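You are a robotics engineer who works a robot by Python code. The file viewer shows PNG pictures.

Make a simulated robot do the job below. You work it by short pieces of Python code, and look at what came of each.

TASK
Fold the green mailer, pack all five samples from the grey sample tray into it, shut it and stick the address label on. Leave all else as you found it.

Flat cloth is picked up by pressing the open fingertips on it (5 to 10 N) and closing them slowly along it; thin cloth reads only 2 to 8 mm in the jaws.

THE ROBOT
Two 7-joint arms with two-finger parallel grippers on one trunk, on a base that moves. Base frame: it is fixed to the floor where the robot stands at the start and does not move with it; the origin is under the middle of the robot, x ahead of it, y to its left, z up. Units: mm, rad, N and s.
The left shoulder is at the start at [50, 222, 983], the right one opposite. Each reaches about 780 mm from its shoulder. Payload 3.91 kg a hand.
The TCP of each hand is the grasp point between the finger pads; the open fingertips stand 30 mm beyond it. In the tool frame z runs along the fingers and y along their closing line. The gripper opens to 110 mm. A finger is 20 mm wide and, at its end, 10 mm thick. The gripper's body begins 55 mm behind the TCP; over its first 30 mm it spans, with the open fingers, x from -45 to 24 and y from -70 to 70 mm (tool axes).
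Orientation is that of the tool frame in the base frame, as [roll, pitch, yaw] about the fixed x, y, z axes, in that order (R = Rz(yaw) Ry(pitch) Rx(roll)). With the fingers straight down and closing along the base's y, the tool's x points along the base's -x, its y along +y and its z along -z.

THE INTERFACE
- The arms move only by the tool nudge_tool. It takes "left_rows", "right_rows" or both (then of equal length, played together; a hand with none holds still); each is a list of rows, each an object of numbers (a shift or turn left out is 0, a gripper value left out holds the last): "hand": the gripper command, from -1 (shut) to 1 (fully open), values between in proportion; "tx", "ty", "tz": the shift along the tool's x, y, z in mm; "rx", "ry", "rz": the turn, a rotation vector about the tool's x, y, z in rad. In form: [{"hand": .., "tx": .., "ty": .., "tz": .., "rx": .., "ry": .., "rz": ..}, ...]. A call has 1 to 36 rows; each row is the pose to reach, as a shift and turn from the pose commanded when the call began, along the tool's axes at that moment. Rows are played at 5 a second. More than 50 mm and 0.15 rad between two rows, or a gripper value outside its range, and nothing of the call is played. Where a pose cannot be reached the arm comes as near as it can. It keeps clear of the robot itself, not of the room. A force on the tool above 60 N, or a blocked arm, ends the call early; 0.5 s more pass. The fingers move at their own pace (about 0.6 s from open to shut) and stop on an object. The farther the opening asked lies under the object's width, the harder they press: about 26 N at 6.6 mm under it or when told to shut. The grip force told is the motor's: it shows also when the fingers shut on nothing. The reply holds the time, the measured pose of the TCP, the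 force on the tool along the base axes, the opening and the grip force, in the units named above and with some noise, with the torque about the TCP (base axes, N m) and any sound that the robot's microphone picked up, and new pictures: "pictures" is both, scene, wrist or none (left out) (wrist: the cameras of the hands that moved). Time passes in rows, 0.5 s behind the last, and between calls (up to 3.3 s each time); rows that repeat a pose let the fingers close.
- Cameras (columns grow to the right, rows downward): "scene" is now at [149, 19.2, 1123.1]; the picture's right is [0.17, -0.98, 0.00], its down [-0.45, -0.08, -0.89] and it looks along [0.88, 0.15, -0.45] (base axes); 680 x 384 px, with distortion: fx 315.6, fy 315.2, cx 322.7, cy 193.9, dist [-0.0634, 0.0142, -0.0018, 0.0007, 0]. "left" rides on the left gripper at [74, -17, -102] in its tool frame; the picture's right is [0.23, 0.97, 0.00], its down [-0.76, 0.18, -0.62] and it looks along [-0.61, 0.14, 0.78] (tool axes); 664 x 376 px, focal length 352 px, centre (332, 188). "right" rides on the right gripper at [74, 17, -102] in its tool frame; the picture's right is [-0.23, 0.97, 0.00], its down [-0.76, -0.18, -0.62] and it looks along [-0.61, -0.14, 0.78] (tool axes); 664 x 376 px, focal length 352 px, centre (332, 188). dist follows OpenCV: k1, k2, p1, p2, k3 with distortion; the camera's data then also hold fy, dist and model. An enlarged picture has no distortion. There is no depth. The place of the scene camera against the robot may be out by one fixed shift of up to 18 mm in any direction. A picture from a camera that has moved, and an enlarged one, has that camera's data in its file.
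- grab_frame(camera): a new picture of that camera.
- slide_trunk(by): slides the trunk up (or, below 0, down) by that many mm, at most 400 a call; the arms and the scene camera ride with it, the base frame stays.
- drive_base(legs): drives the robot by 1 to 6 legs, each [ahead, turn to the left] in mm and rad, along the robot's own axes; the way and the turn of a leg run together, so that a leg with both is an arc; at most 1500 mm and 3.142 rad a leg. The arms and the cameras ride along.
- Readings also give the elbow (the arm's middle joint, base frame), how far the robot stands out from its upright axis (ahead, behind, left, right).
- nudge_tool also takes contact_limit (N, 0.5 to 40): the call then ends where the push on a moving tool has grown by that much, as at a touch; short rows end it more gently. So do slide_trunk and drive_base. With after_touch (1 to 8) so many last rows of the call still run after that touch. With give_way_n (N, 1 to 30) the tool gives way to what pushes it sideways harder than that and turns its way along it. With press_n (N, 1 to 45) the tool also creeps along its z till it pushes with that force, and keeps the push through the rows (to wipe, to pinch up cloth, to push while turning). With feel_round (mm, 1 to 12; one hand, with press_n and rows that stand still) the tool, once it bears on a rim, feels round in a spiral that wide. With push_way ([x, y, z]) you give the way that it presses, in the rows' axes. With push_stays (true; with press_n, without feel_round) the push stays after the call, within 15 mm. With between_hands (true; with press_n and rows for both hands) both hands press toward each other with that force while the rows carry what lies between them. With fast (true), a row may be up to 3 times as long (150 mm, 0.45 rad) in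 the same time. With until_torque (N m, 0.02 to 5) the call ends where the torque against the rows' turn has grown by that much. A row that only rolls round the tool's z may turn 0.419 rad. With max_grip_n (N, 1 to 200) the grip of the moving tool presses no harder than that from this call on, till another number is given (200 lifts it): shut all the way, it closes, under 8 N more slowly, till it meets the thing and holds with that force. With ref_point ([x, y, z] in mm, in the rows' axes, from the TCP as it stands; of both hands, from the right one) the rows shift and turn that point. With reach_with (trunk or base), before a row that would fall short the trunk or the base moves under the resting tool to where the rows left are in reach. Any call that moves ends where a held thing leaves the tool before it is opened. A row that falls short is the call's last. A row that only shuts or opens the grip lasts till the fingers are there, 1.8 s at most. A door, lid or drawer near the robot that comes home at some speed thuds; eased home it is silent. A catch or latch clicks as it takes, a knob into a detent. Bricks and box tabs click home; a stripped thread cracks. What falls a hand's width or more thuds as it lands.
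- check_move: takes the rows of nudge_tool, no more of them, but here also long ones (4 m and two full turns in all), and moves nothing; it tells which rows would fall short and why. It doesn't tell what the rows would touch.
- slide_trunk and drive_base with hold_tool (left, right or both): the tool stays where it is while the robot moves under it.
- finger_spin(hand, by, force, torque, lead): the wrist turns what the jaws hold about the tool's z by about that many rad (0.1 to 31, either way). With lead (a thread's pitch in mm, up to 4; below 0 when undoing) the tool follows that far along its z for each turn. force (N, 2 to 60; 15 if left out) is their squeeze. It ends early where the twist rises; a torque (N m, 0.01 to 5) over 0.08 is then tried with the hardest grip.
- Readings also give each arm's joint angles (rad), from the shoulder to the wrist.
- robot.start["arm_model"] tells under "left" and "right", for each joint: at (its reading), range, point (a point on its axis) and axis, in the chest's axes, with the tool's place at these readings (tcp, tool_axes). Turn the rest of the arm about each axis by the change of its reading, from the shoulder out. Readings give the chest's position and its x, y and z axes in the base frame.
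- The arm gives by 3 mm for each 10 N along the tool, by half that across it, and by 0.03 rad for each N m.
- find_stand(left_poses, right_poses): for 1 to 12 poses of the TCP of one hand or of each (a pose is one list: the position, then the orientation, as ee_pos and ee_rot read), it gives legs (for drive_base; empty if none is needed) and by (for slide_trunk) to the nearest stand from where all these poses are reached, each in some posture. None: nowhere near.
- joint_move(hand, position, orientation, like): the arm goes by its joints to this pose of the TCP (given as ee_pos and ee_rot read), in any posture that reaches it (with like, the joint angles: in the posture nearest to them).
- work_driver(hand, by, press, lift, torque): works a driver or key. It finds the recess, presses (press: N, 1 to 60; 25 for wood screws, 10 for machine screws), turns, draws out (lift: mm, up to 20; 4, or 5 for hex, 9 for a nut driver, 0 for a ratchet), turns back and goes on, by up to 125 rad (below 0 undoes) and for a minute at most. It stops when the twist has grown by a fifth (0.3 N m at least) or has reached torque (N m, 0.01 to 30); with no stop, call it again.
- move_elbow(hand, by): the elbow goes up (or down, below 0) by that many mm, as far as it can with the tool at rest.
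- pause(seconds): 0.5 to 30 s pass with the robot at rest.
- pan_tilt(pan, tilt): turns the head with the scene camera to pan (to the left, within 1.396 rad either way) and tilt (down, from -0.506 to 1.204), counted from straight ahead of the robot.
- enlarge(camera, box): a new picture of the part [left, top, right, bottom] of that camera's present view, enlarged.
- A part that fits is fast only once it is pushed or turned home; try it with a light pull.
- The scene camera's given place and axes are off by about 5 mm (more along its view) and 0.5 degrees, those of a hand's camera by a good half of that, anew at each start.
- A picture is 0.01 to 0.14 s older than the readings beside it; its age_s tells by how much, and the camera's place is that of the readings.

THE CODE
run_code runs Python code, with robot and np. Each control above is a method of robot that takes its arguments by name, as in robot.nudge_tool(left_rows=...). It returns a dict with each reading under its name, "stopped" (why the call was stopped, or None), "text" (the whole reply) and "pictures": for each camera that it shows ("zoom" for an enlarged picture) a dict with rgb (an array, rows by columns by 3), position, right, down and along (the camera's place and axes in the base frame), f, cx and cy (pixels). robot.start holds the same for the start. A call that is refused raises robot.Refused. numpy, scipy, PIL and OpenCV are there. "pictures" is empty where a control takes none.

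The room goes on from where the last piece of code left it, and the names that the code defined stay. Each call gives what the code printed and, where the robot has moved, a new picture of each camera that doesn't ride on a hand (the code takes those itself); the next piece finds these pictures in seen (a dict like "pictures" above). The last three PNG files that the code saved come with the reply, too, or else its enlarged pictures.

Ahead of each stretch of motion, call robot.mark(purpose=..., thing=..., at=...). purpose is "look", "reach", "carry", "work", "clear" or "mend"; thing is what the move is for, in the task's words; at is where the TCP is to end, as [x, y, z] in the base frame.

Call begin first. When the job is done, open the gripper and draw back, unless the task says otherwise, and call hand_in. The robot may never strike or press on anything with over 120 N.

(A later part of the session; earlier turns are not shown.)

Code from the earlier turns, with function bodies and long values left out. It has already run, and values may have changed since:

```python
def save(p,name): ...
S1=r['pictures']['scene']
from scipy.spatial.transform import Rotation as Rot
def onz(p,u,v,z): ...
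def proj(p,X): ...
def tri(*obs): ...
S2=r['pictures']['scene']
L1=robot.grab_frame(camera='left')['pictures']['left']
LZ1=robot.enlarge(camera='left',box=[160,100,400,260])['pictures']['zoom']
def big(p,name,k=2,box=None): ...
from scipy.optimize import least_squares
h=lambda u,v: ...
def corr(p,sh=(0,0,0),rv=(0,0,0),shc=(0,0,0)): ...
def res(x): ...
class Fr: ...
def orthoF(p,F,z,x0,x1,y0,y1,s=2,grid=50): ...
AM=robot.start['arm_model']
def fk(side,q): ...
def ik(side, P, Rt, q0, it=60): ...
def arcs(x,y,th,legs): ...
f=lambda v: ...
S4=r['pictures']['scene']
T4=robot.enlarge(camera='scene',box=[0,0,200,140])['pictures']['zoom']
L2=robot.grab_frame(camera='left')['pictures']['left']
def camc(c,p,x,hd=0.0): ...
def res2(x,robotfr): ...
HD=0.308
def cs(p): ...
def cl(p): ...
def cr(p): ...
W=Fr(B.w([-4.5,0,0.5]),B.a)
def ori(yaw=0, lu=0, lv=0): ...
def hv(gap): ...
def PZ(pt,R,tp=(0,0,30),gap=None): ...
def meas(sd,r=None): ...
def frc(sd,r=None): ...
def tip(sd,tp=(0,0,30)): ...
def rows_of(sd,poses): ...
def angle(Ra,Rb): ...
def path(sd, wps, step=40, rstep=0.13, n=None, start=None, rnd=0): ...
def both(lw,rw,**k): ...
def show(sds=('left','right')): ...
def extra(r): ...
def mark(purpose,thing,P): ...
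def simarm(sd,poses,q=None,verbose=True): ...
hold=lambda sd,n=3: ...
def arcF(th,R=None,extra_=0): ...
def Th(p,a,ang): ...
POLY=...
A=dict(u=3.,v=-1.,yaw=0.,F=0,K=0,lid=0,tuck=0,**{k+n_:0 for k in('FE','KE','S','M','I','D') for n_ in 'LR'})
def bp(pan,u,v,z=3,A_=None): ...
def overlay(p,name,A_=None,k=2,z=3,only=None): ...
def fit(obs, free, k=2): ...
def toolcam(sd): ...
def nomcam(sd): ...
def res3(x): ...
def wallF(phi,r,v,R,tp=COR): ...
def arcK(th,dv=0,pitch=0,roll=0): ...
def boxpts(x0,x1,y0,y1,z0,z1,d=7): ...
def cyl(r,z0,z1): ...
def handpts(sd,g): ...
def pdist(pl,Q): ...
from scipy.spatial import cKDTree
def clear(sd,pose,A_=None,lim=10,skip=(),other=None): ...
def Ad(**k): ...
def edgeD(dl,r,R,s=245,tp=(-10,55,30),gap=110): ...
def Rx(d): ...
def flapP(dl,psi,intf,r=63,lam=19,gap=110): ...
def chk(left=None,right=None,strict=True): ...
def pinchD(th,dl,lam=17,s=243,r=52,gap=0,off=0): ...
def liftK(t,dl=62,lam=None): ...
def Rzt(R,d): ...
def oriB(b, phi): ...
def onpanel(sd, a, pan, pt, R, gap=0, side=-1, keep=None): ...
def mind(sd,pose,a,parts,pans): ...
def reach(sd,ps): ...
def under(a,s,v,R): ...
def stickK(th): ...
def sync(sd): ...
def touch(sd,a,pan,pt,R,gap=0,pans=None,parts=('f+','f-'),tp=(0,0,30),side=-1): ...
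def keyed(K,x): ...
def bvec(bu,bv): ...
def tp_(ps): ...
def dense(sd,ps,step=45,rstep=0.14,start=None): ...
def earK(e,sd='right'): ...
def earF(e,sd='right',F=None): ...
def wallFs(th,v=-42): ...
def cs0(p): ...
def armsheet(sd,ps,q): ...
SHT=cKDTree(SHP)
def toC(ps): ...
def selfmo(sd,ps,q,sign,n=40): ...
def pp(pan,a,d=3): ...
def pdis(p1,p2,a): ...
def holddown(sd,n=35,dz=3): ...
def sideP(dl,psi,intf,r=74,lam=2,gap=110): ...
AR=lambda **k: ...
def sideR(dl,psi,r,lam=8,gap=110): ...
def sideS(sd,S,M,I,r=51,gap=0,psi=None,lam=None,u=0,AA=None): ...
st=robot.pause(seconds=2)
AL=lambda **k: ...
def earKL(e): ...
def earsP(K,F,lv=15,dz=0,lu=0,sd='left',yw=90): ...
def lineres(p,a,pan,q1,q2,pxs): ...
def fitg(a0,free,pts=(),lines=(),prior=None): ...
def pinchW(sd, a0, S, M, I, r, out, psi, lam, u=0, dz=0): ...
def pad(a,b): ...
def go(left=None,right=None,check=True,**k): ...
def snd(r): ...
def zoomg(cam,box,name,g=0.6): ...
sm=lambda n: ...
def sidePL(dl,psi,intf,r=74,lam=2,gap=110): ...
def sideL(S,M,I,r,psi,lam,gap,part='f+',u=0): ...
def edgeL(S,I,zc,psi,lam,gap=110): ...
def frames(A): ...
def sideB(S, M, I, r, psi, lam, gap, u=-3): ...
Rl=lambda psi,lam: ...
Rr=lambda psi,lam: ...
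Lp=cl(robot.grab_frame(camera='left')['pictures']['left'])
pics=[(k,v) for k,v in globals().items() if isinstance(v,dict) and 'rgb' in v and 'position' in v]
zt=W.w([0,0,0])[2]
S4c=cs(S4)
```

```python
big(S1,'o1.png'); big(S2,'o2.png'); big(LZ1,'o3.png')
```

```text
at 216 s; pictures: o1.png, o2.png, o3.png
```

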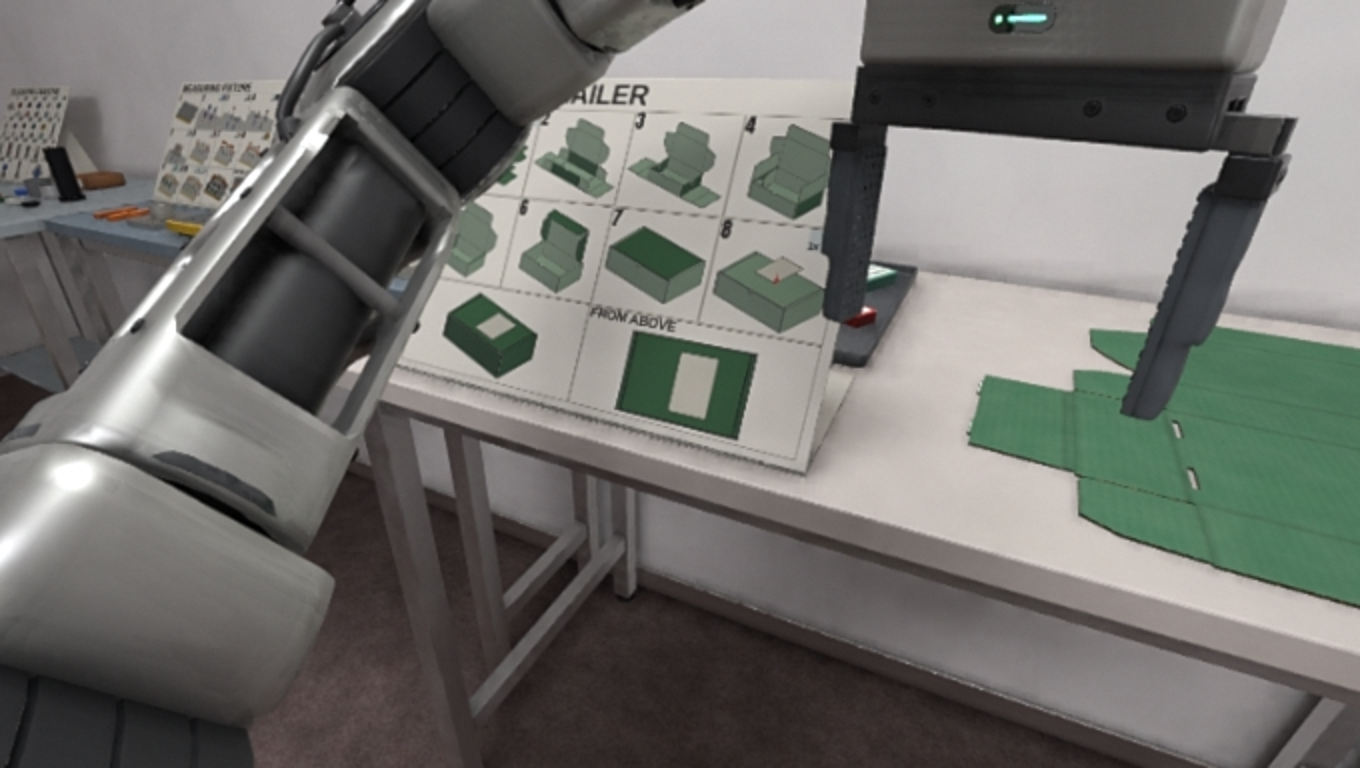

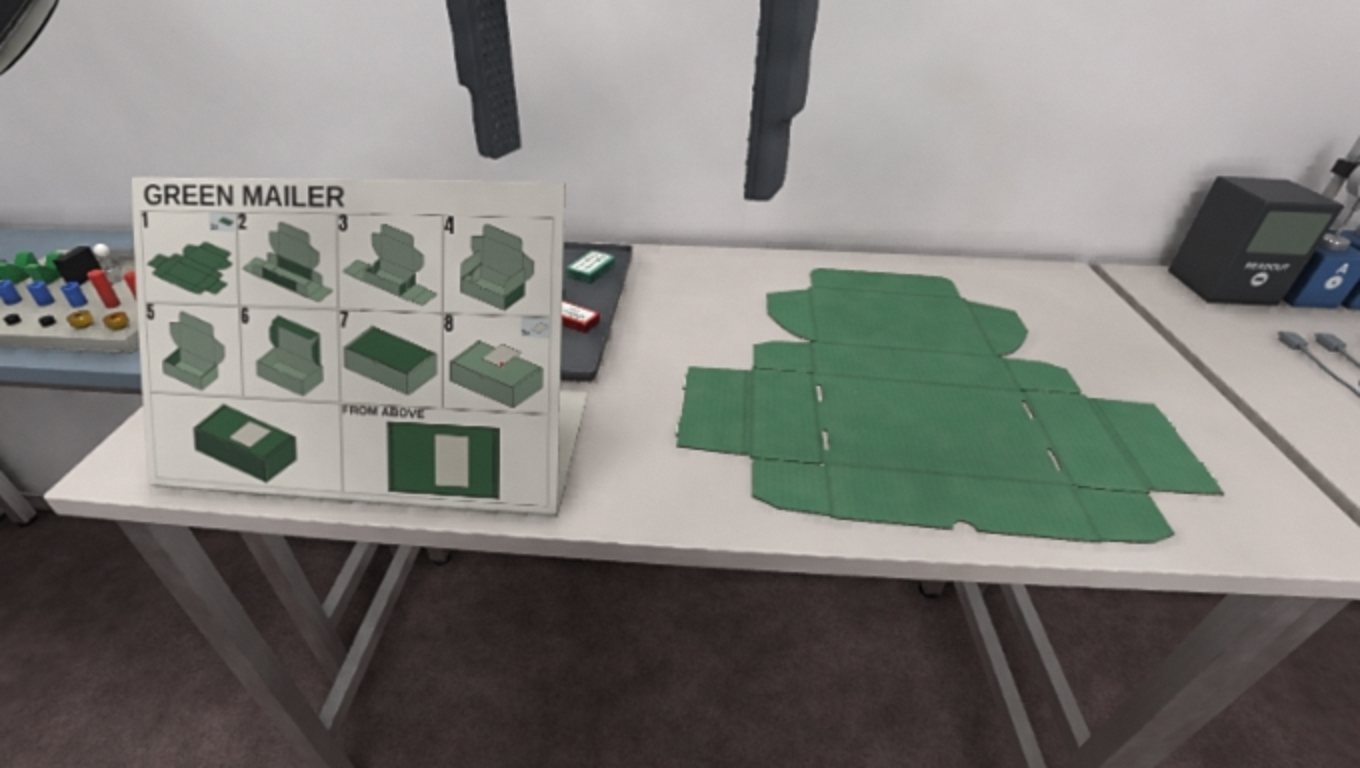

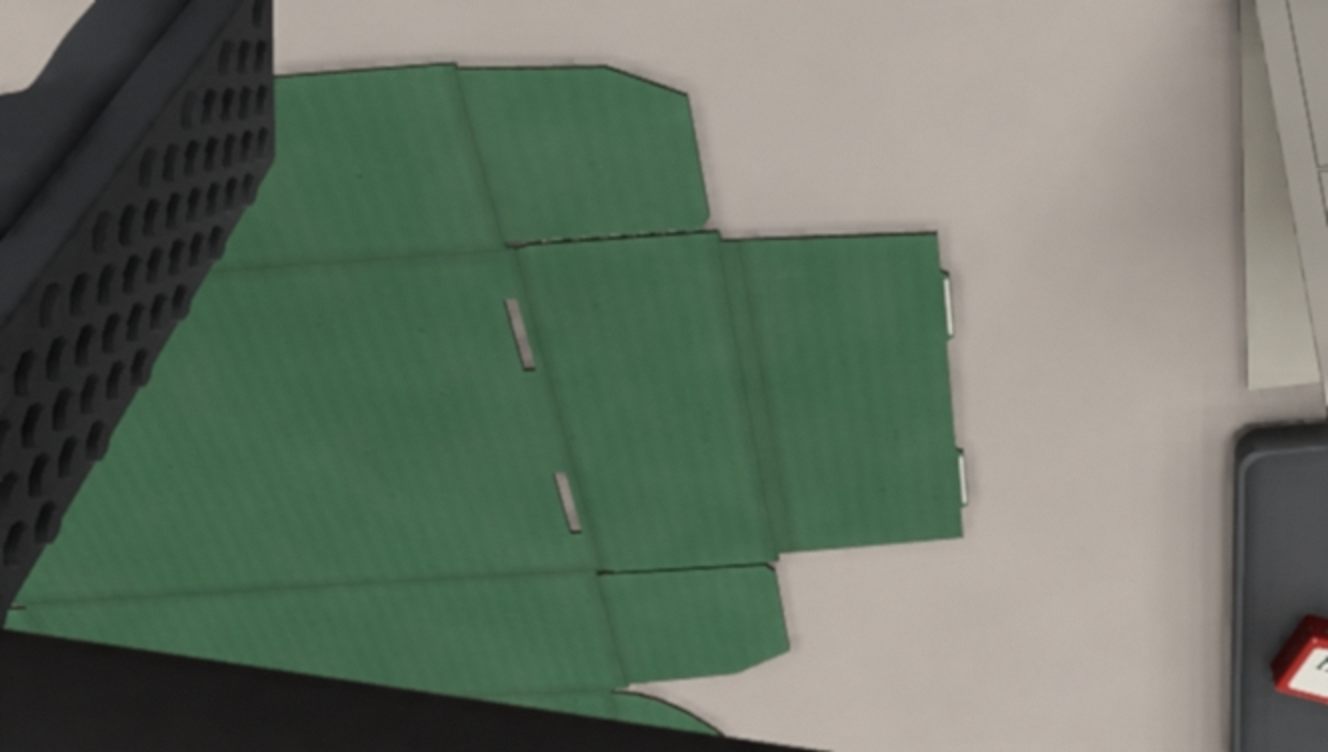

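```python
T5=cs(robot.enlarge(camera='scene',box=[0,0,150,110])['pictures']['zoom']); big(T5,'o1.png')
print(T5['f'],T5['cx'],T5['cy'])
L2c=cl(L2); big(L2c,'o2.png',k=5,box=(390,70,664,300))
```

```text
1005.2 1171.5 657.9
at 216 s; pictures: o1.png, o2.png
```

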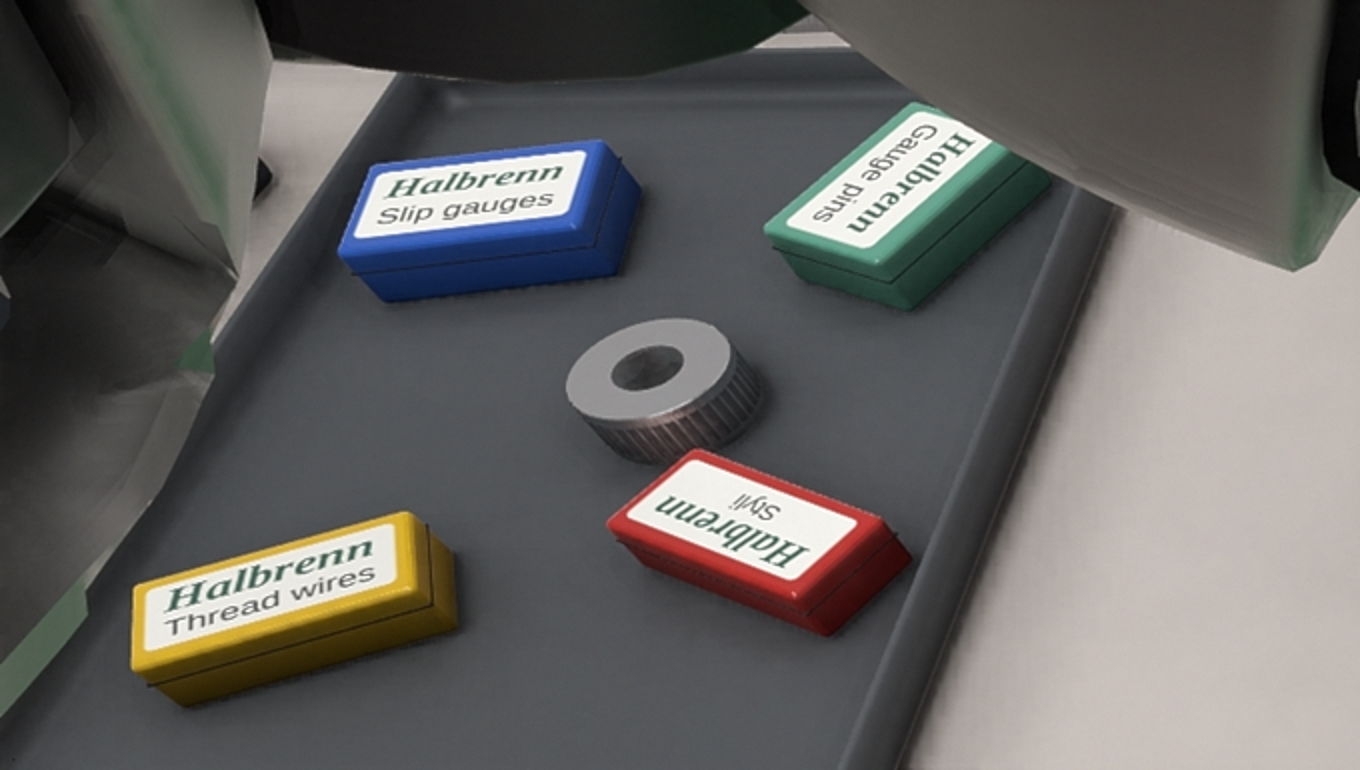

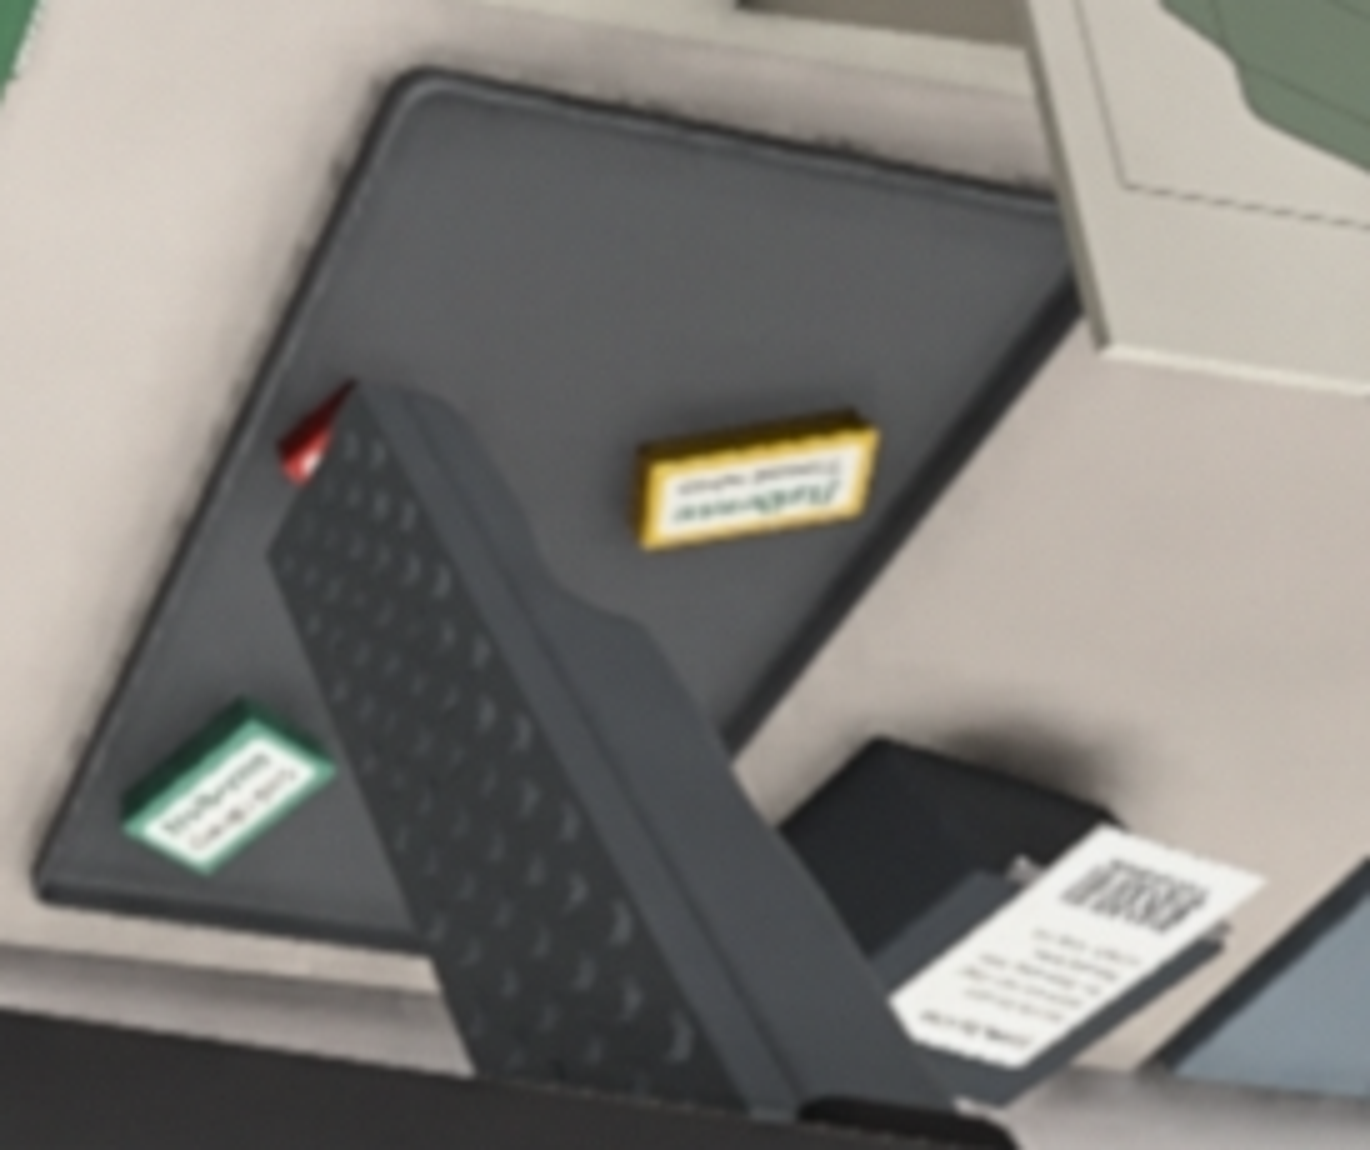

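```python
def fitbox(obs,x0,zf=3):
    # obs: (pic,(sx,sy,top),px); x=(u,v,yaw,L,Wd,H)
    def pt(x,s):
        c,s_=np.cos(np.radians(x[2])),np.sin(np.radians(x[2])); a,b=s[0]*x[3]/2,s[1]*x[4]/2
        return np.array([x[0]+c*a-s_*b,x[1]+s_*a+c*b,zf+s[2]*x[5]])
    f=lambda x:np.concatenate([proj(p,W.w(pt(x,s)))-np.array(h(*px)) for p,s,px in obs])
    s=least_squares(f,x0); print(np.round(s.x,1),'rms',np.sqrt((s.fun**2).mean()).round(2)); return s.x
SM={}
SM['blue']=fitbox([(T5,s,px) for s,px in [((1,-1,1),(336,256)),((-1,-1,1),(597,233)),((-1,1,1),(607,139)),((1,1,1),(371,163)),((1,-1,0),(383,303)),((-1,-1,0),(616,275)),((-1,1,0),(643,190))]] and [(T5,(s[0],-s[1],s[2]),px) for s,px in [((1,-1,1),(336,256)),((-1,-1,1),(597,233)),((-1,1,1),(607,139)),((1,1,1),(371,163)),((1,-1,0),(383,303)),((-1,-1,0),(616,275)),((-1,1,0),(643,190))]],[320,580,90,80,45,25])
SM['yellow']=fitbox([(T5,(s[0],-s[1],s[2]),px) for s,px in [((1,-1,1),(129,668)),((-1,-1,1),(417,597)),((-1,1,1),(412,509)),((1,1,1),(131,584)),((1,-1,0),(183,708)),((-1,-1,0),(459,627)),((-1,1,0),(456,553))]],[150,570,100,90,35,25])
SM['red']=fitbox([(T5,s,px) for s,px in [((1,1,1),(604,521)),((-1,1,1),(797,603)),((-1,-1,1),(883,513)),((1,-1,1),(698,447)),((-1,1,0),(829,637)),((-1,-1,0),(914,560)),((1,1,0),(640,562))]],[170,440,60,70,40,20])
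SM['green']=fitbox([(T5,s,px) for s,px in [((-1,1,1),(762,230)),((-1,-1,1),(882,268)),((1,1,1),(912,99)),((-1,-1,0),(912,312)),((-1,1,0),(800,280)),((1,-1,0),(1053,185))]],[330,450,-20,75,45,20])
for z in (18,22,26):
    pts=np.array([W.l(onz(T5,*h(*px),zt+z)) for px in [(566,388),(600,335),(660,318),(712,323),(733,352),(700,401),(640,419),(590,413)]])
    s=least_squares(lambda x:np.linalg.norm(pts[:,:2]-x[:2],axis=1)-x[2],[230,520,25]); 
    pb=np.array([W.l(onz(T5,*h(*px),zt+3)) for px in [(625,456),(660,463),(740,437),(761,400)]])
    print(z,s.x.round(1),(np.linalg.norm(pb[:,:2]-s.x[:2],axis=1)).round(1))
# tray corners, dispenser
q5=lambda x,y:((x+.5)/5-.5+390,(y+.5)/5-.5+70)
for nm,px,z in [('tray FR',(410,68),18),('tray BR',(35,885),18),('tray FL',(1075,205),18),('tray L',(735,760),18),('disp FR foot',(878,738),0),('disp FL foot',(1110,805),0)]: print(nm,W.l(onz(L2c,*q5(*px),zt+z)).round())
for z in (80,100,120):
    print(z,[W.l(onz(L2c,*q5(*px),zt+z)).round().tolist()[:2] for px in [(1102,826),(1268,878),(1020,1066),(888,1000),(1015,858),(1230,932)]])
```

```text
[300.3 575.8 101.5  70.6  44.7  15.1] rms 2.31
[133.4 561.9 114.4  69.7  34.3  14.4] rms 1.2
[159.6 443.7  65.1  69.8  34.2  13.9] rms 1.13
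[306.4 447.1 -21.6  68.8  44.3  16.3] rms 0.94
18 [222.2 492.7  23.1] [22.5 22.4 22.8 20.8]
22 [216.9 487.8  22.9] [21.6 17.9 16.  18.3]
26 [211.7 482.8  22.7] [23.  15.4  9.9 18.5]
tray FR [ 24. 382.  18.]
tray BR [370. 391.  18.]
tray FL [ 19. 595.  18.]
tray L [246. 627.  18.]
disp FR foot [237. 693.   0.]
disp FL foot [249. 807.   0.]
80 [[199.0, 705.0], [209.0, 781.0], [321.0, 767.0], [297.0, 692.0], [219.0, 687.0], [236.0, 789.0]]
100 [[184.0, 679.0], [193.0, 750.0], [300.0, 738.0], [277.0, 666.0], [203.0, 661.0], [219.0, 758.0]]
120 [[169.0, 652.0], [178.0, 720.0], [279.0, 708.0], [257.0, 640.0], [187.0, 635.0], [202.0, 727.0]]
at 216 s; pictures: none, as the robot has not moved
```

```python
print(W.l(np.r_[st['robot x, y, heading'][:2],859]),W.l(st['chest position']),np.degrees(np.arctan2(W.R[1,0],W.R[0,0])),np.degrees(HD), SHT.data.min(0),SHT.data.max(0),len(SHT.data))
print(AM['right']['range'])
print(st['right_joint angles'],st['left_joint angles'])
```

```text
[-416.2   -0.5    0. ] [-418.7    3.3  328.5] 17.75 17.647100090029355 [-209.3  381.3    3. ] [-31.3 806.2 261.8] 1575
[[-1.15192, 2.96706], [-0.40143, 2.56563], [-2.56563, 2.56563], [0.03491, 2.51327], [-2.86234, 2.86234], [-2.00713, 2.00713], [-3.00197, 3.00197]]
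[0.984, 1.246, -1.45, 2.213, -2.623, 1.182, -2.0] [1.662, -0.129, -2.105, 1.676, -2.077, 1.342, -1.218]
at 216 s; pictures: none, as the robot has not moved
```

```python
Rz=lambda d: Rot.from_euler('z',d,degrees=True).as_matrix()
og=lambda psi,lam=0: Rz(psi)@ori(0,-lam,0)
WY=np.degrees(np.arctan2(W.R[1,0],W.R[0,0]))
def stand_now():
    C=W.l(st['chest position']); return (C[0],C[1],np.degrees(st['robot x, y, heading'][2])-WY,C[2])
def armpts(sd,q,S): return fk(sd,q)[2]@Rz(S[2]).T+np.array([S[0],S[1],S[3]])
def boxcloud(a,names=('lid','tuck','DL','DR','K','F','ML','MR')):
    T=frames(a); out=[]
    for n_ in names:
        pl=np.array(POLY[n_],float); lo,hi=pl.min(0),pl.max(0); g=np.array([(x,y,1.5) for x in np.arange(lo[0],hi[0]+1,8) for y in np.arange(lo[1],hi[1]+1,8)])
        g=g[pdist(POLY[n_],g)<1]; out.append(g@T[n_][:3,:3].T+T[n_][:3,3])
    return cKDTree(np.vstack(out))
def sim(sd,poses,q,S,a=None,show_=None):
    C=np.array([S[0],S[1],S[3]]); Az=Rz(S[2]); rg=np.array(AM[sd]['range']); bc=boxcloud(a or A); out=[]
    for P,R,g in poses:
        q,ep,er=ik(sd,Az.T@(P-C),Az.T@R,q); pts=armpts(sd,q,S)
        fa=np.linspace(pts[3],pts[5],15); ua=np.linspace(pts[1],pts[3],15); hp=np.vstack(list(handpts(sd,g or 0).values()))@R.T+P
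        out.append(dict(q=q,err=ep+er*200,sheet=min(SHT.query(fa)[0].min()-50,SHT.query(ua)[0].min()-62,SHT.query(hp)[0].min()),box=min(bc.query(fa)[0].min()-50,bc.query(ua)[0].min()-62),hbox=bc.query(hp)[0].min(),lim=np.minimum(q-rg[:,0],rg[:,1]-q).min(),el=pts[3],zmin=min(fa[:,2].min()-50,ua[:,2].min()-62)))
    return out
def summ(nm,o): print(f"{nm:10s} err {max(x['err'] for x in o):5.1f} sheet {min(x['sheet'] for x in o):4.0f} box {min(x['box'] for x in o):4.0f} hbox {min(x['hbox'] for x in o):4.0f} lim {min(x['lim'] for x in o):.2f} zmin {min(x['zmin'] for x in o):4.0f} elbow {o[-1]['el'].round()} q {np.round(o[-1]['q'],2).tolist()}")
S0_=stand_now(); print(S0_)
Ab=Ad(v=-90)
vw=Ab['v']-122.3
trav=PZ([-180,-480,160],og(5,8),gap=60)
p0=path('right',[PZ([16,vw-4,20],Rr(-10,35),gap=18),PZ([-25,vw,100],og(0,28),gap=34),PZ([-110,-350,150],og(0,15),gap=50),trav])
o=sim('right',p0,np.array(st['right_joint angles']),S0_,Ab); summ('travel',o); qT=o[-1]['q']
def restand(ps,Sa,Sb):
    Ra,Rb=Rz(Sa[2]),Rz(Sb[2]); P=Rb@Ra.T@(ps[0]-[Sa[0],Sa[1],Sa[3]])+[Sb[0],Sb[1],Sb[3]]
    return (P,Rb@Ra.T@ps[1],ps[2])
SM['ring']=np.array([222,493,40,46,46,15.])
slots={'blue':(-22,-62,0),'green':(-22,5,0),'yellow':(-22,68,0),'red':(-22,-62,15),'ring':(45,0,0)}
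def cycle(nm,start,a,lam=8,lamp=None,psi=None):
    x=SM[nm]; psi=x[2] if psi is None else psi; R=og(psi,lam); g=x[4]+16; lamp=lam if lamp is None else lamp
    su,sv,sz=slots[nm]; pl=bp('base',su,sv,3,a); Rp_=og(a['yaw'],lamp); mid=PZ([60,255,135],og((psi+0)/2,lam),gap=g)
    w1=([mid] if start[0][1]<200 else [])+[PZ([x[0]-8,x[1]-15,100],R,gap=g),PZ([x[0],x[1],45],R,gap=g),PZ([x[0],x[1],7],R,gap=g)]
    pa=path('right',w1,start=start)
    pb=path('right',[PZ([x[0],x[1],50],R,gap=x[4]),PZ([x[0]-25,x[1]-50,115],R),mid,PZ([pl[0]-10,min(pl[1]+90,70),130],Rp_),PZ(pl+[-5,0,90],Rp_),PZ(pl+[0,0,sz+5],Rp_)],start=pa[-1])
    pc=path('right',[PZ(pl+[-5,0,90],Rp_),PZ([pl[0]-10,min(pl[1]+90,70),125],Rp_)],start=pb[-1])
    return pa,pb,pc
for S1_ in [(-405,440,45,328),(-410,425,52,328),(-425,400,62,328)]:
    print('stand',S1_,'shoulder',(Rz(S1_[2])@[50,-222,0]+[S1_[0],S1_[1],S1_[3]]).round())
    q=qT; cur=restand(trav,S0_,S1_); print(tp_(cur))
    for nm in ('blue','green','yellow','red','ring'):
        pa,pb,pc=cycle(nm,cur,Ab,lam=18 if nm=='ring' else 10)
        o=sim('right',pa,q,S1_,Ab); summ(nm,o); o=sim('right',pb,o[-1]['q'],S1_,Ab); summ('  place',o); o=sim('right',pc,o[-1]['q'],S1_,Ab); q=o[-1]['q']; cur=pc[-1]
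```

```text
(np.float64(-418.650318303511), np.float64(3.2585456322275883), np.float64(-0.10289990997064535), np.float64(328.5))
travel     err  32.3 sheet  526 box   68 hbox    2 lim 0.02 zmin  134 elbow [-470. -498.  297.] q [1.87, 2.0, -1.57, 2.21, -1.54, 1.75, -2.98]
stand (-405, 440, 45, 328) shoulder [-213.  318.  328.]
[105.8 268.  159.5]
blue       err 182.4 sheet   52 box   78 hbox  143 lim 0.02 zmin  133 elbow [ 82. 322. 373.] q [1.86, 0.8, -2.55, 1.54, -1.83, 0.56, -2.98]
  place    err 187.1 sheet   64 box   43 hbox   11 lim 0.02 zmin  149 elbow [-284.   53.  211.] q [-1.13, 0.41, 1.32, 1.7, -2.2, 1.39, -2.98]
green      err  82.9 sheet   44 box   68 hbox   49 lim 0.02 zmin  151 elbow [ 69. 364. 415.] q [-1.13, 2.54, 0.0, 1.18, -0.55, 0.69, -2.13]
  place    err 112.9 sheet   49 box   60 hbox   29 lim 0.02 zmin  137 elbow [-238.   37.  423.] q [1.11, 2.55, -2.13, 1.83, -1.6, 0.51, -2.98]
yellow     err 144.4 sheet   34 box   77 hbox   36 lim 0.02 zmin  147 elbow [ 57. 355. 451.] q [-0.98, 2.55, 0.15, 1.95, -1.81, 0.24, -2.98]
  place    err 130.4 sheet   21 box   54 hbox   13 lim 0.02 zmin  148 elbow [-233.   41.  436.] q [1.06, 2.55, -2.09, 1.95, -1.55, 0.51, -2.98]
red        err  79.2 sheet   75 box   69 hbox   58 lim 0.02 zmin  148 elbow [ 46. 172. 355.] q [2.1, 1.33, -2.55, 1.87, -1.62, 0.93, -2.98]
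  place    err 137.1 sheet   78 box   49 hbox   16 lim 0.02 zmin  165 elbow [-238.   37.  423.] q [1.11, 2.55, -2.14, 1.73, -1.63, 0.49, -2.98]
ring       err 109.4 sheet   69 box   65 hbox   49 lim 0.02 zmin  121 elbow [ 64. 207. 332.] q [1.7, 1.23, -2.1, 1.69, -1.78, 0.89, -2.5]
  place    err  89.9 sheet   69 box   20 hbox   21 lim 0.02 zmin  112 elbow [-247.   27.  380.] q [1.31, 2.55, -2.05, 1.74, -1.68, 0.58, -2.98]
stand (-410, 425, 52, 328) shoulder [-204.  328.  328.]
[117.9 316.5 159.5]
blue       err 445.6 sheet  103 box   73 hbox  175 lim 0.02 zmin  259 elbow [ 23. 338. 521.] q [-0.58, 2.55, -0.33, 1.48, -1.48, 0.05, -2.98]
  place    err 441.6 sheet   91 box   42 hbox   11 lim 0.02 zmin  145 elbow [-196.   48.  431.] q [1.07, 2.55, -2.33, 1.68, -1.57, 0.3, -2.98]
green      err 116.0 sheet   44 box   66 hbox   49 lim 0.02 zmin  150 elbow [ 89. 272. 343.] q [1.78, 1.15, -2.28, 1.21, -1.48, 1.08, -1.8]
  place    err 175.8 sheet   49 box   34 hbox   29 lim 0.02 zmin  147 elbow [-189.   55.  448.] q [0.99, 2.55, -2.29, 1.82, -1.51, 0.3, -2.98]
yellow     err 149.9 sheet   59 box   65 hbox   36 lim 0.02 zmin  154 elbow [ 57. 386. 460.] q [-0.92, 2.55, -0.15, 1.75, -2.84, -0.35, -1.95]
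  place    err  79.9 sheet   55 box   53 hbox   13 lim 0.02 zmin  175 elbow [ 63. 201. 370.] q [-1.0, 1.9, -1.6, 1.8, -1.48, -1.13, -2.19]
red        err 139.5 sheet   63 box   83 hbox   58 lim 0.02 zmin  172 elbow [ 44. 363. 490.] q [-0.76, 2.55, -0.42, 1.91, -2.84, -0.21, -1.23]
  place    err  70.7 sheet   78 box   45 hbox   16 lim 0.02 zmin  190 elbow [ 11. 123. 304.] q [-0.44, 1.5, -2.48, 1.16, -1.43, -1.4, -1.89]
ring       err 119.8 sheet   63 box   90 hbox   49 lim 0.02 zmin  166 elbow [ 74. 245. 397.] q [-0.84, 1.99, 0.21, 1.74, -1.62, 0.62, -2.42]
  place    err 125.1 sheet   69 box   36 hbox   21 lim 0.02 zmin  129 elbow [-198.   43.  416.] q [1.14, 2.55, -2.19, 1.72, -1.54, 0.35, -2.98]
stand (-425, 400, 62, 328) shoulder [-206.  340.  328.]
[113.8 384.8 159.5]
blue       err 423.6 sheet   82 box   87 hbox  230 lim 0.02 zmin  266 elbow [ 20. 377. 520.] q [-0.55, 2.51, -0.45, 1.45, -1.45, 0.01, -2.98]
  place    err 413.2 sheet   71 box   17 hbox   11 lim 0.02 zmin  127 elbow [-114.   97.  474.] q [0.79, 2.46, -2.55, 1.5, -2.84, -0.5, -1.44]
green      err 140.2 sheet   44 box   84 hbox   49 lim 0.02 zmin  174 elbow [ 56. 453. 417.] q [-1.12, 2.54, -0.58, 1.22, -2.83, -0.62, 0.46]
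  place    err  74.7 sheet   49 box   43 hbox   29 lim 0.02 zmin  175 elbow [ 42. 174. 312.] q [-0.82, 1.52, -2.01, 1.45, -1.41, -1.34, -2.03]
yellow     err 127.7 sheet   59 box   92 hbox   36 lim 0.02 zmin  166 elbow [ 40. 434. 470.] q [-0.87, 2.55, -0.32, 1.72, -2.84, -0.43, -1.85]
  place    err  64.6 sheet   55 box   55 hbox   13 lim 0.02 zmin  175 elbow [ 64. 214. 346.] q [-0.91, 1.71, -1.8, 1.74, -1.43, -1.23, -2.16]
red        err 135.0 sheet   59 box   95 hbox   58 lim 0.02 zmin  174 elbow [ 42. 370. 491.] q [-0.64, 2.42, -0.62, 1.91, -2.83, -0.22, -1.26]
  place    err  84.8 sheet   78 box   73 hbox   16 lim 0.02 zmin  213 elbow [-115.   99.  478.] q [0.78, 2.47, -2.55, 1.48, -2.84, -0.54, -1.44]
ring       err 125.5 sheet   60 box   90 hbox   49 lim 0.02 zmin  166 elbow [ 70. 263. 413.] q [-0.44, 1.94, -0.29, 1.75, -1.55, 0.53, -2.45]
  place    err 190.3 sheet   69 box   23 hbox   21 lim 0.02 zmin  132 elbow [-148.   68.  437.] q [1.04, 2.54, -2.4, 1.69, -1.4, 0.12, -2.98]
at 216 s; pictures: none, as the robot has not moved
```

```python
trav=PZ([-170,-470,160],og(-70,0),gap=60)
p0=path('right',[PZ([16,vw-4,20],Rr(-10,35),gap=18),PZ([-25,vw,100],og(-5,26),gap=34),PZ([-95,-340,150],og(-35,10),gap=50),trav])
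o=sim('right',p0,np.array(st['right_joint angles']),S0_,Ab); summ('travel',o); qT=o[-1]['q']
slots={'blue':(8,-66,0),'green':(8,66,0),'yellow':(-45,-66,0),'red':(-45,66,0),'ring':(-15,0,0)}
PS={'blue':-78.5,'green':-21.6,'yellow':-65.6,'red':-115,'ring':-60}
def cycle(nm,start,a,lam=0,lamp=0,psi=None):
    x=SM[nm]; psi=PS[nm] if psi is None else psi; R=og(psi,lam); g=x[4]+16
    su,sv,sz=slots[nm]; pl=bp('base',su,sv,3,a); Rp_=og(a['yaw']-90,lamp); mid=PZ([75,235,125],og((psi-90)/2,lam),gap=g)
    w1=([mid] if start[0][1]<200 else [])+[PZ([x[0]-12,x[1]-15,85],R,gap=g),PZ([x[0],x[1],40],R,gap=g),PZ([x[0],x[1],7],R,gap=g)]
    pa=path('right',w1,start=start)
    pb=path('right',[PZ([x[0],x[1],45],R,gap=x[4]),PZ([x[0]-25,x[1]-50,100],R),mid,PZ([-15,75,125],Rp_),PZ([min(pl[0],-10),pl[1]+10,110],Rp_),PZ(pl+[0,0,60],Rp_),PZ(pl+[0,0,sz+5],Rp_)],start=pa[-1])
    pc=path('right',[PZ(pl+[0,0,60],Rp_),PZ([min(pl[0],-10),pl[1]+10,100],Rp_),PZ([-15,75,115],Rp_)],start=pb[-1])
    return pa,pb,pc
for S1_ in [(-398,440,47,328),(-402,418,54,328),(-408,392,62,328)]:
    print('stand',S1_,'shoulder',(Rz(S1_[2])@[50,-222,0]+[S1_[0],S1_[1],S1_[3]]).round())
    q=qT; cur=restand(trav,S0_,S1_); print(tp_(cur))
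    for nm in ('blue','green','yellow','red','ring'):
        pa,pb,pc=cycle(nm,cur,Ab)
        o=sim('right',pa,q,S1_,Ab); summ(nm,o); o=sim('right',pb,o[-1]['q'],S1_,Ab); summ('  place',o); o=sim('right',pc,o[-1]['q'],S1_,Ab); q=o[-1]['q']; cur=pc[-1]
```

```text
travel     err   0.0 sheet  525 box   68 hbox    3 lim 0.10 zmin  134 elbow [-457. -501.  371.] q [1.21, 1.96, -1.13, 2.11, -1.4, 1.59, -1.74]
stand (-398, 440, 47, 328) shoulder [-202.  325.  328.]
[118.  300.  159.5]
blue       err   0.1 sheet  -32 box   76 hbox  193 lim 0.29 zmin  177 elbow [ 80. 391. 256.] q [1.25, 0.63, -1.13, 0.62, -1.92, 1.49, -1.01]
  place    err  68.2 sheet  -20 box   17 hbox   11 lim 0.02 zmin  146 elbow [-179.   53.  208.] q [2.16, 2.46, -1.45, 0.95, -2.23, 1.68, -2.33]
green      err  41.5 sheet   48 box   65 hbox   26 lim 0.02 zmin  171 elbow [ 94. 281. 330.] q [1.64, 1.03, -2.12, 1.01, -1.26, 1.18, -2.03]
  place    err  68.3 sheet   57 box  -24 hbox   11 lim 0.02 zmin  123 elbow [-224.   31.  373.] q [1.34, 2.54, -1.97, 1.66, -1.41, 1.03, -1.72]
yellow     err  34.2 sheet   47 box   56 hbox   25 lim 0.02 zmin  170 elbow [ 95. 304. 351.] q [1.75, 0.94, -2.16, 1.67, -1.5, 1.12, -0.5]
  place    err  74.4 sheet   56 box   19 hbox    1 lim 0.02 zmin   93 elbow [-178.   83.  155.] q [2.43, 2.54, -1.13, 1.11, -2.7, 1.89, -2.57]
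red        err  39.9 sheet   87 box   64 hbox   25 lim 0.02 zmin  169 elbow [ 67. 196. 344.] q [1.89, 1.32, -2.29, 1.81, -1.59, 1.15, 0.15]
  place    err 103.1 sheet   92 box  -15 hbox    0 lim 0.02 zmin  111 elbow [-187.   71.  173.] q [2.3, 2.55, -1.52, 1.34, -2.27, 1.99, -2.07]
ring       err  40.4 sheet   59 box   64 hbox   25 lim 0.02 zmin  170 elbow [ 90. 265. 345.] q [1.75, 1.08, -2.18, 1.44, -1.41, 1.14, -0.97]
  place    err  68.8 sheet   67 box   16 hbox   21 lim 0.02 zmin   62 elbow [-148.  114.  124.] q [2.65, 2.55, -1.21, 1.29, -2.84, 1.99, -2.51]
stand (-402, 418, 54, 328) shoulder [-193.  328.  328.]
[127.2 341.9 159.5]
blue       err   0.1 sheet  -23 box   82 hbox  231 lim 0.32 zmin  177 elbow [ 92. 378. 255.] q [1.2, 0.8, -1.12, 0.73, -1.87, 1.49, -0.94]
  place    err 114.5 sheet  -13 box    3 hbox   11 lim 0.02 zmin  120 elbow [-154.   71.  182.] q [2.27, 2.54, -1.17, 0.96, -2.53, 1.79, -2.45]
green      err  84.3 sheet   49 box   60 hbox   26 lim 0.02 zmin  176 elbow [101. 274. 332.] q [1.68, 1.18, -2.15, 1.08, -1.29, 1.18, -1.99]
  place    err 114.5 sheet   57 box  -44 hbox   11 lim 0.02 zmin   61 elbow [-114.  126.  123.] q [2.65, 2.55, -1.21, 1.26, -2.84, 1.99, -2.39]
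yellow     err  83.2 sheet   44 box   62 hbox   25 lim 0.02 zmin  175 elbow [104. 302. 348.] q [1.78, 1.08, -2.18, 1.71, -1.53, 1.13, -0.46]
  place    err 120.9 sheet   52 box    3 hbox    1 lim 0.02 zmin  100 elbow [-147.   84.  162.] q [2.4, 2.55, -0.9, 1.0, -2.84, 1.9, -2.67]
red        err  82.5 sheet   82 box   61 hbox   25 lim 0.02 zmin  174 elbow [ 71. 189. 330.] q [1.94, 1.48, -2.3, 1.85, -1.64, 1.21, 0.18]
  place    err 130.9 sheet   86 box  -39 hbox    0 lim 0.02 zmin   71 elbow [-125.  113.  133.] q [2.58, 2.55, -1.09, 1.16, -2.84, 1.99, -2.5]
ring       err  83.1 sheet   58 box   62 hbox   25 lim 0.02 zmin  175 elbow [ 97. 259. 341.] q [1.79, 1.23, -2.2, 1.49, -1.45, 1.15, -0.94]
  place    err 115.3 sheet   64 box   -4 hbox   21 lim 0.02 zmin   77 elbow [-130.  105.  139.] q [2.53, 2.55, -1.05, 1.17, -2.84, 1.99, -2.53]
stand (-408, 392, 62, 328) shoulder [-189.  332.  328.]
[126.6 390.3 159.5]
blue       err   0.1 sheet  -18 box   93 hbox  272 lim 0.36 zmin  177 elbow [ 99. 371. 260.] q [1.14, 0.97, -1.12, 0.8, -1.8, 1.47, -0.91]
  place    err 163.2 sheet   -9 box  -11 hbox   11 lim 0.02 zmin  114 elbow [-116.   85.  176.] q [2.32, 2.55, -0.83, 0.89, -2.84, 1.83, -2.61]
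green      err 130.8 sheet   48 box   54 hbox   26 lim 0.02 zmin  177 elbow [103. 270. 331.] q [1.75, 1.35, -2.19, 1.12, -1.32, 1.19, -1.97]
  place    err 161.9 sheet   55 box  -46 hbox   11 lim 0.02 zmin   78 elbow [-96. 120. 140.] q [2.53, 2.55, -1.03, 1.13, -2.84, 1.99, -2.41]
yellow     err 129.6 sheet   41 box   51 hbox   25 lim 0.02 zmin  177 elbow [108. 299. 344.] q [1.82, 1.24, -2.22, 1.74, -1.56, 1.15, -0.45]
  place    err 168.4 sheet   48 box  -10 hbox    1 lim 0.02 zmin  136 elbow [-125.   71.  198.] q [2.21, 2.55, -0.73, 0.72, -2.84, 1.81, -2.71]
red        err 128.9 sheet   78 box   50 hbox   25 lim 0.02 zmin  176 elbow [ 69. 182. 308.] q [2.0, 1.68, -2.3, 1.87, -1.71, 1.3, 0.17]
  place    err 174.0 sheet   81 box  -41 hbox    0 lim 0.02 zmin   92 elbow [-105.  104.  154.] q [2.44, 2.55, -0.93, 1.01, -2.84, 1.99, -2.51]
ring       err 129.5 sheet   55 box   52 hbox   25 lim 0.02 zmin  177 elbow [100. 255. 334.] q [1.85, 1.4, -2.24, 1.52, -1.5, 1.18, -0.92]
  place    err 164.0 sheet   60 box  -14 hbox   21 lim 0.02 zmin  101 elbow [-110.   96.  163.] q [2.39, 2.55, -0.87, 1.01, -2.84, 1.99, -2.55]
at 216 s; pictures: none, as the robot has not moved
```

```python
for z in (10,14,18):
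    print(z,'left outer',[W.l(onz(T5,*h(*px),zt+z)).round(1).tolist()[:2] for px in [(398,75),(300,215),(215,342)]],'right outer',[W.l(onz(T5,*h(*px),zt+z)).round(1).tolist()[:2] for px in [(1112,215),(905,765)]],'right inner',[W.l(onz(T5,*h(*px),zt+z)).round(1).tolist()[:2] for px in [(1073,195),(842,765)]])
print('floor left',[W.l(onz(T5,*h(*px),zt+3)).round(1).tolist()[:2] for px in [(452,100),(345,235),(250,370)]])
big(dict(T5,rgb=np.clip(255*(np.asarray(T5['rgb'])/255)**0.6,0,255)),'o1.png',k=4,box=(90,10,400,200))
big(T4,'o2.png')
```

```text
10 left outer [[377.2, 640.7], [304.4, 639.8], [244.3, 637.9]] right outer [[303.8, 384.3], [76.2, 376.5]] right inner [[313.8, 399.4], [76.2, 393.1]]
14 left outer [[370.5, 634.4], [298.4, 633.5], [239.0, 631.6]] right outer [[297.8, 380.5], [72.5, 372.8]] right inner [[307.7, 395.5], [72.5, 389.2]]
18 left outer [[363.9, 628.1], [292.5, 627.2], [233.6, 625.3]] right outer [[291.9, 376.7], [68.8, 369.1]] right inner [[301.7, 391.5], [68.8, 385.4]]
floor left [[375.0, 627.8], [304.7, 632.0], [240.8, 632.2]]
at 216 s; pictures: o1.png, o2.png
```

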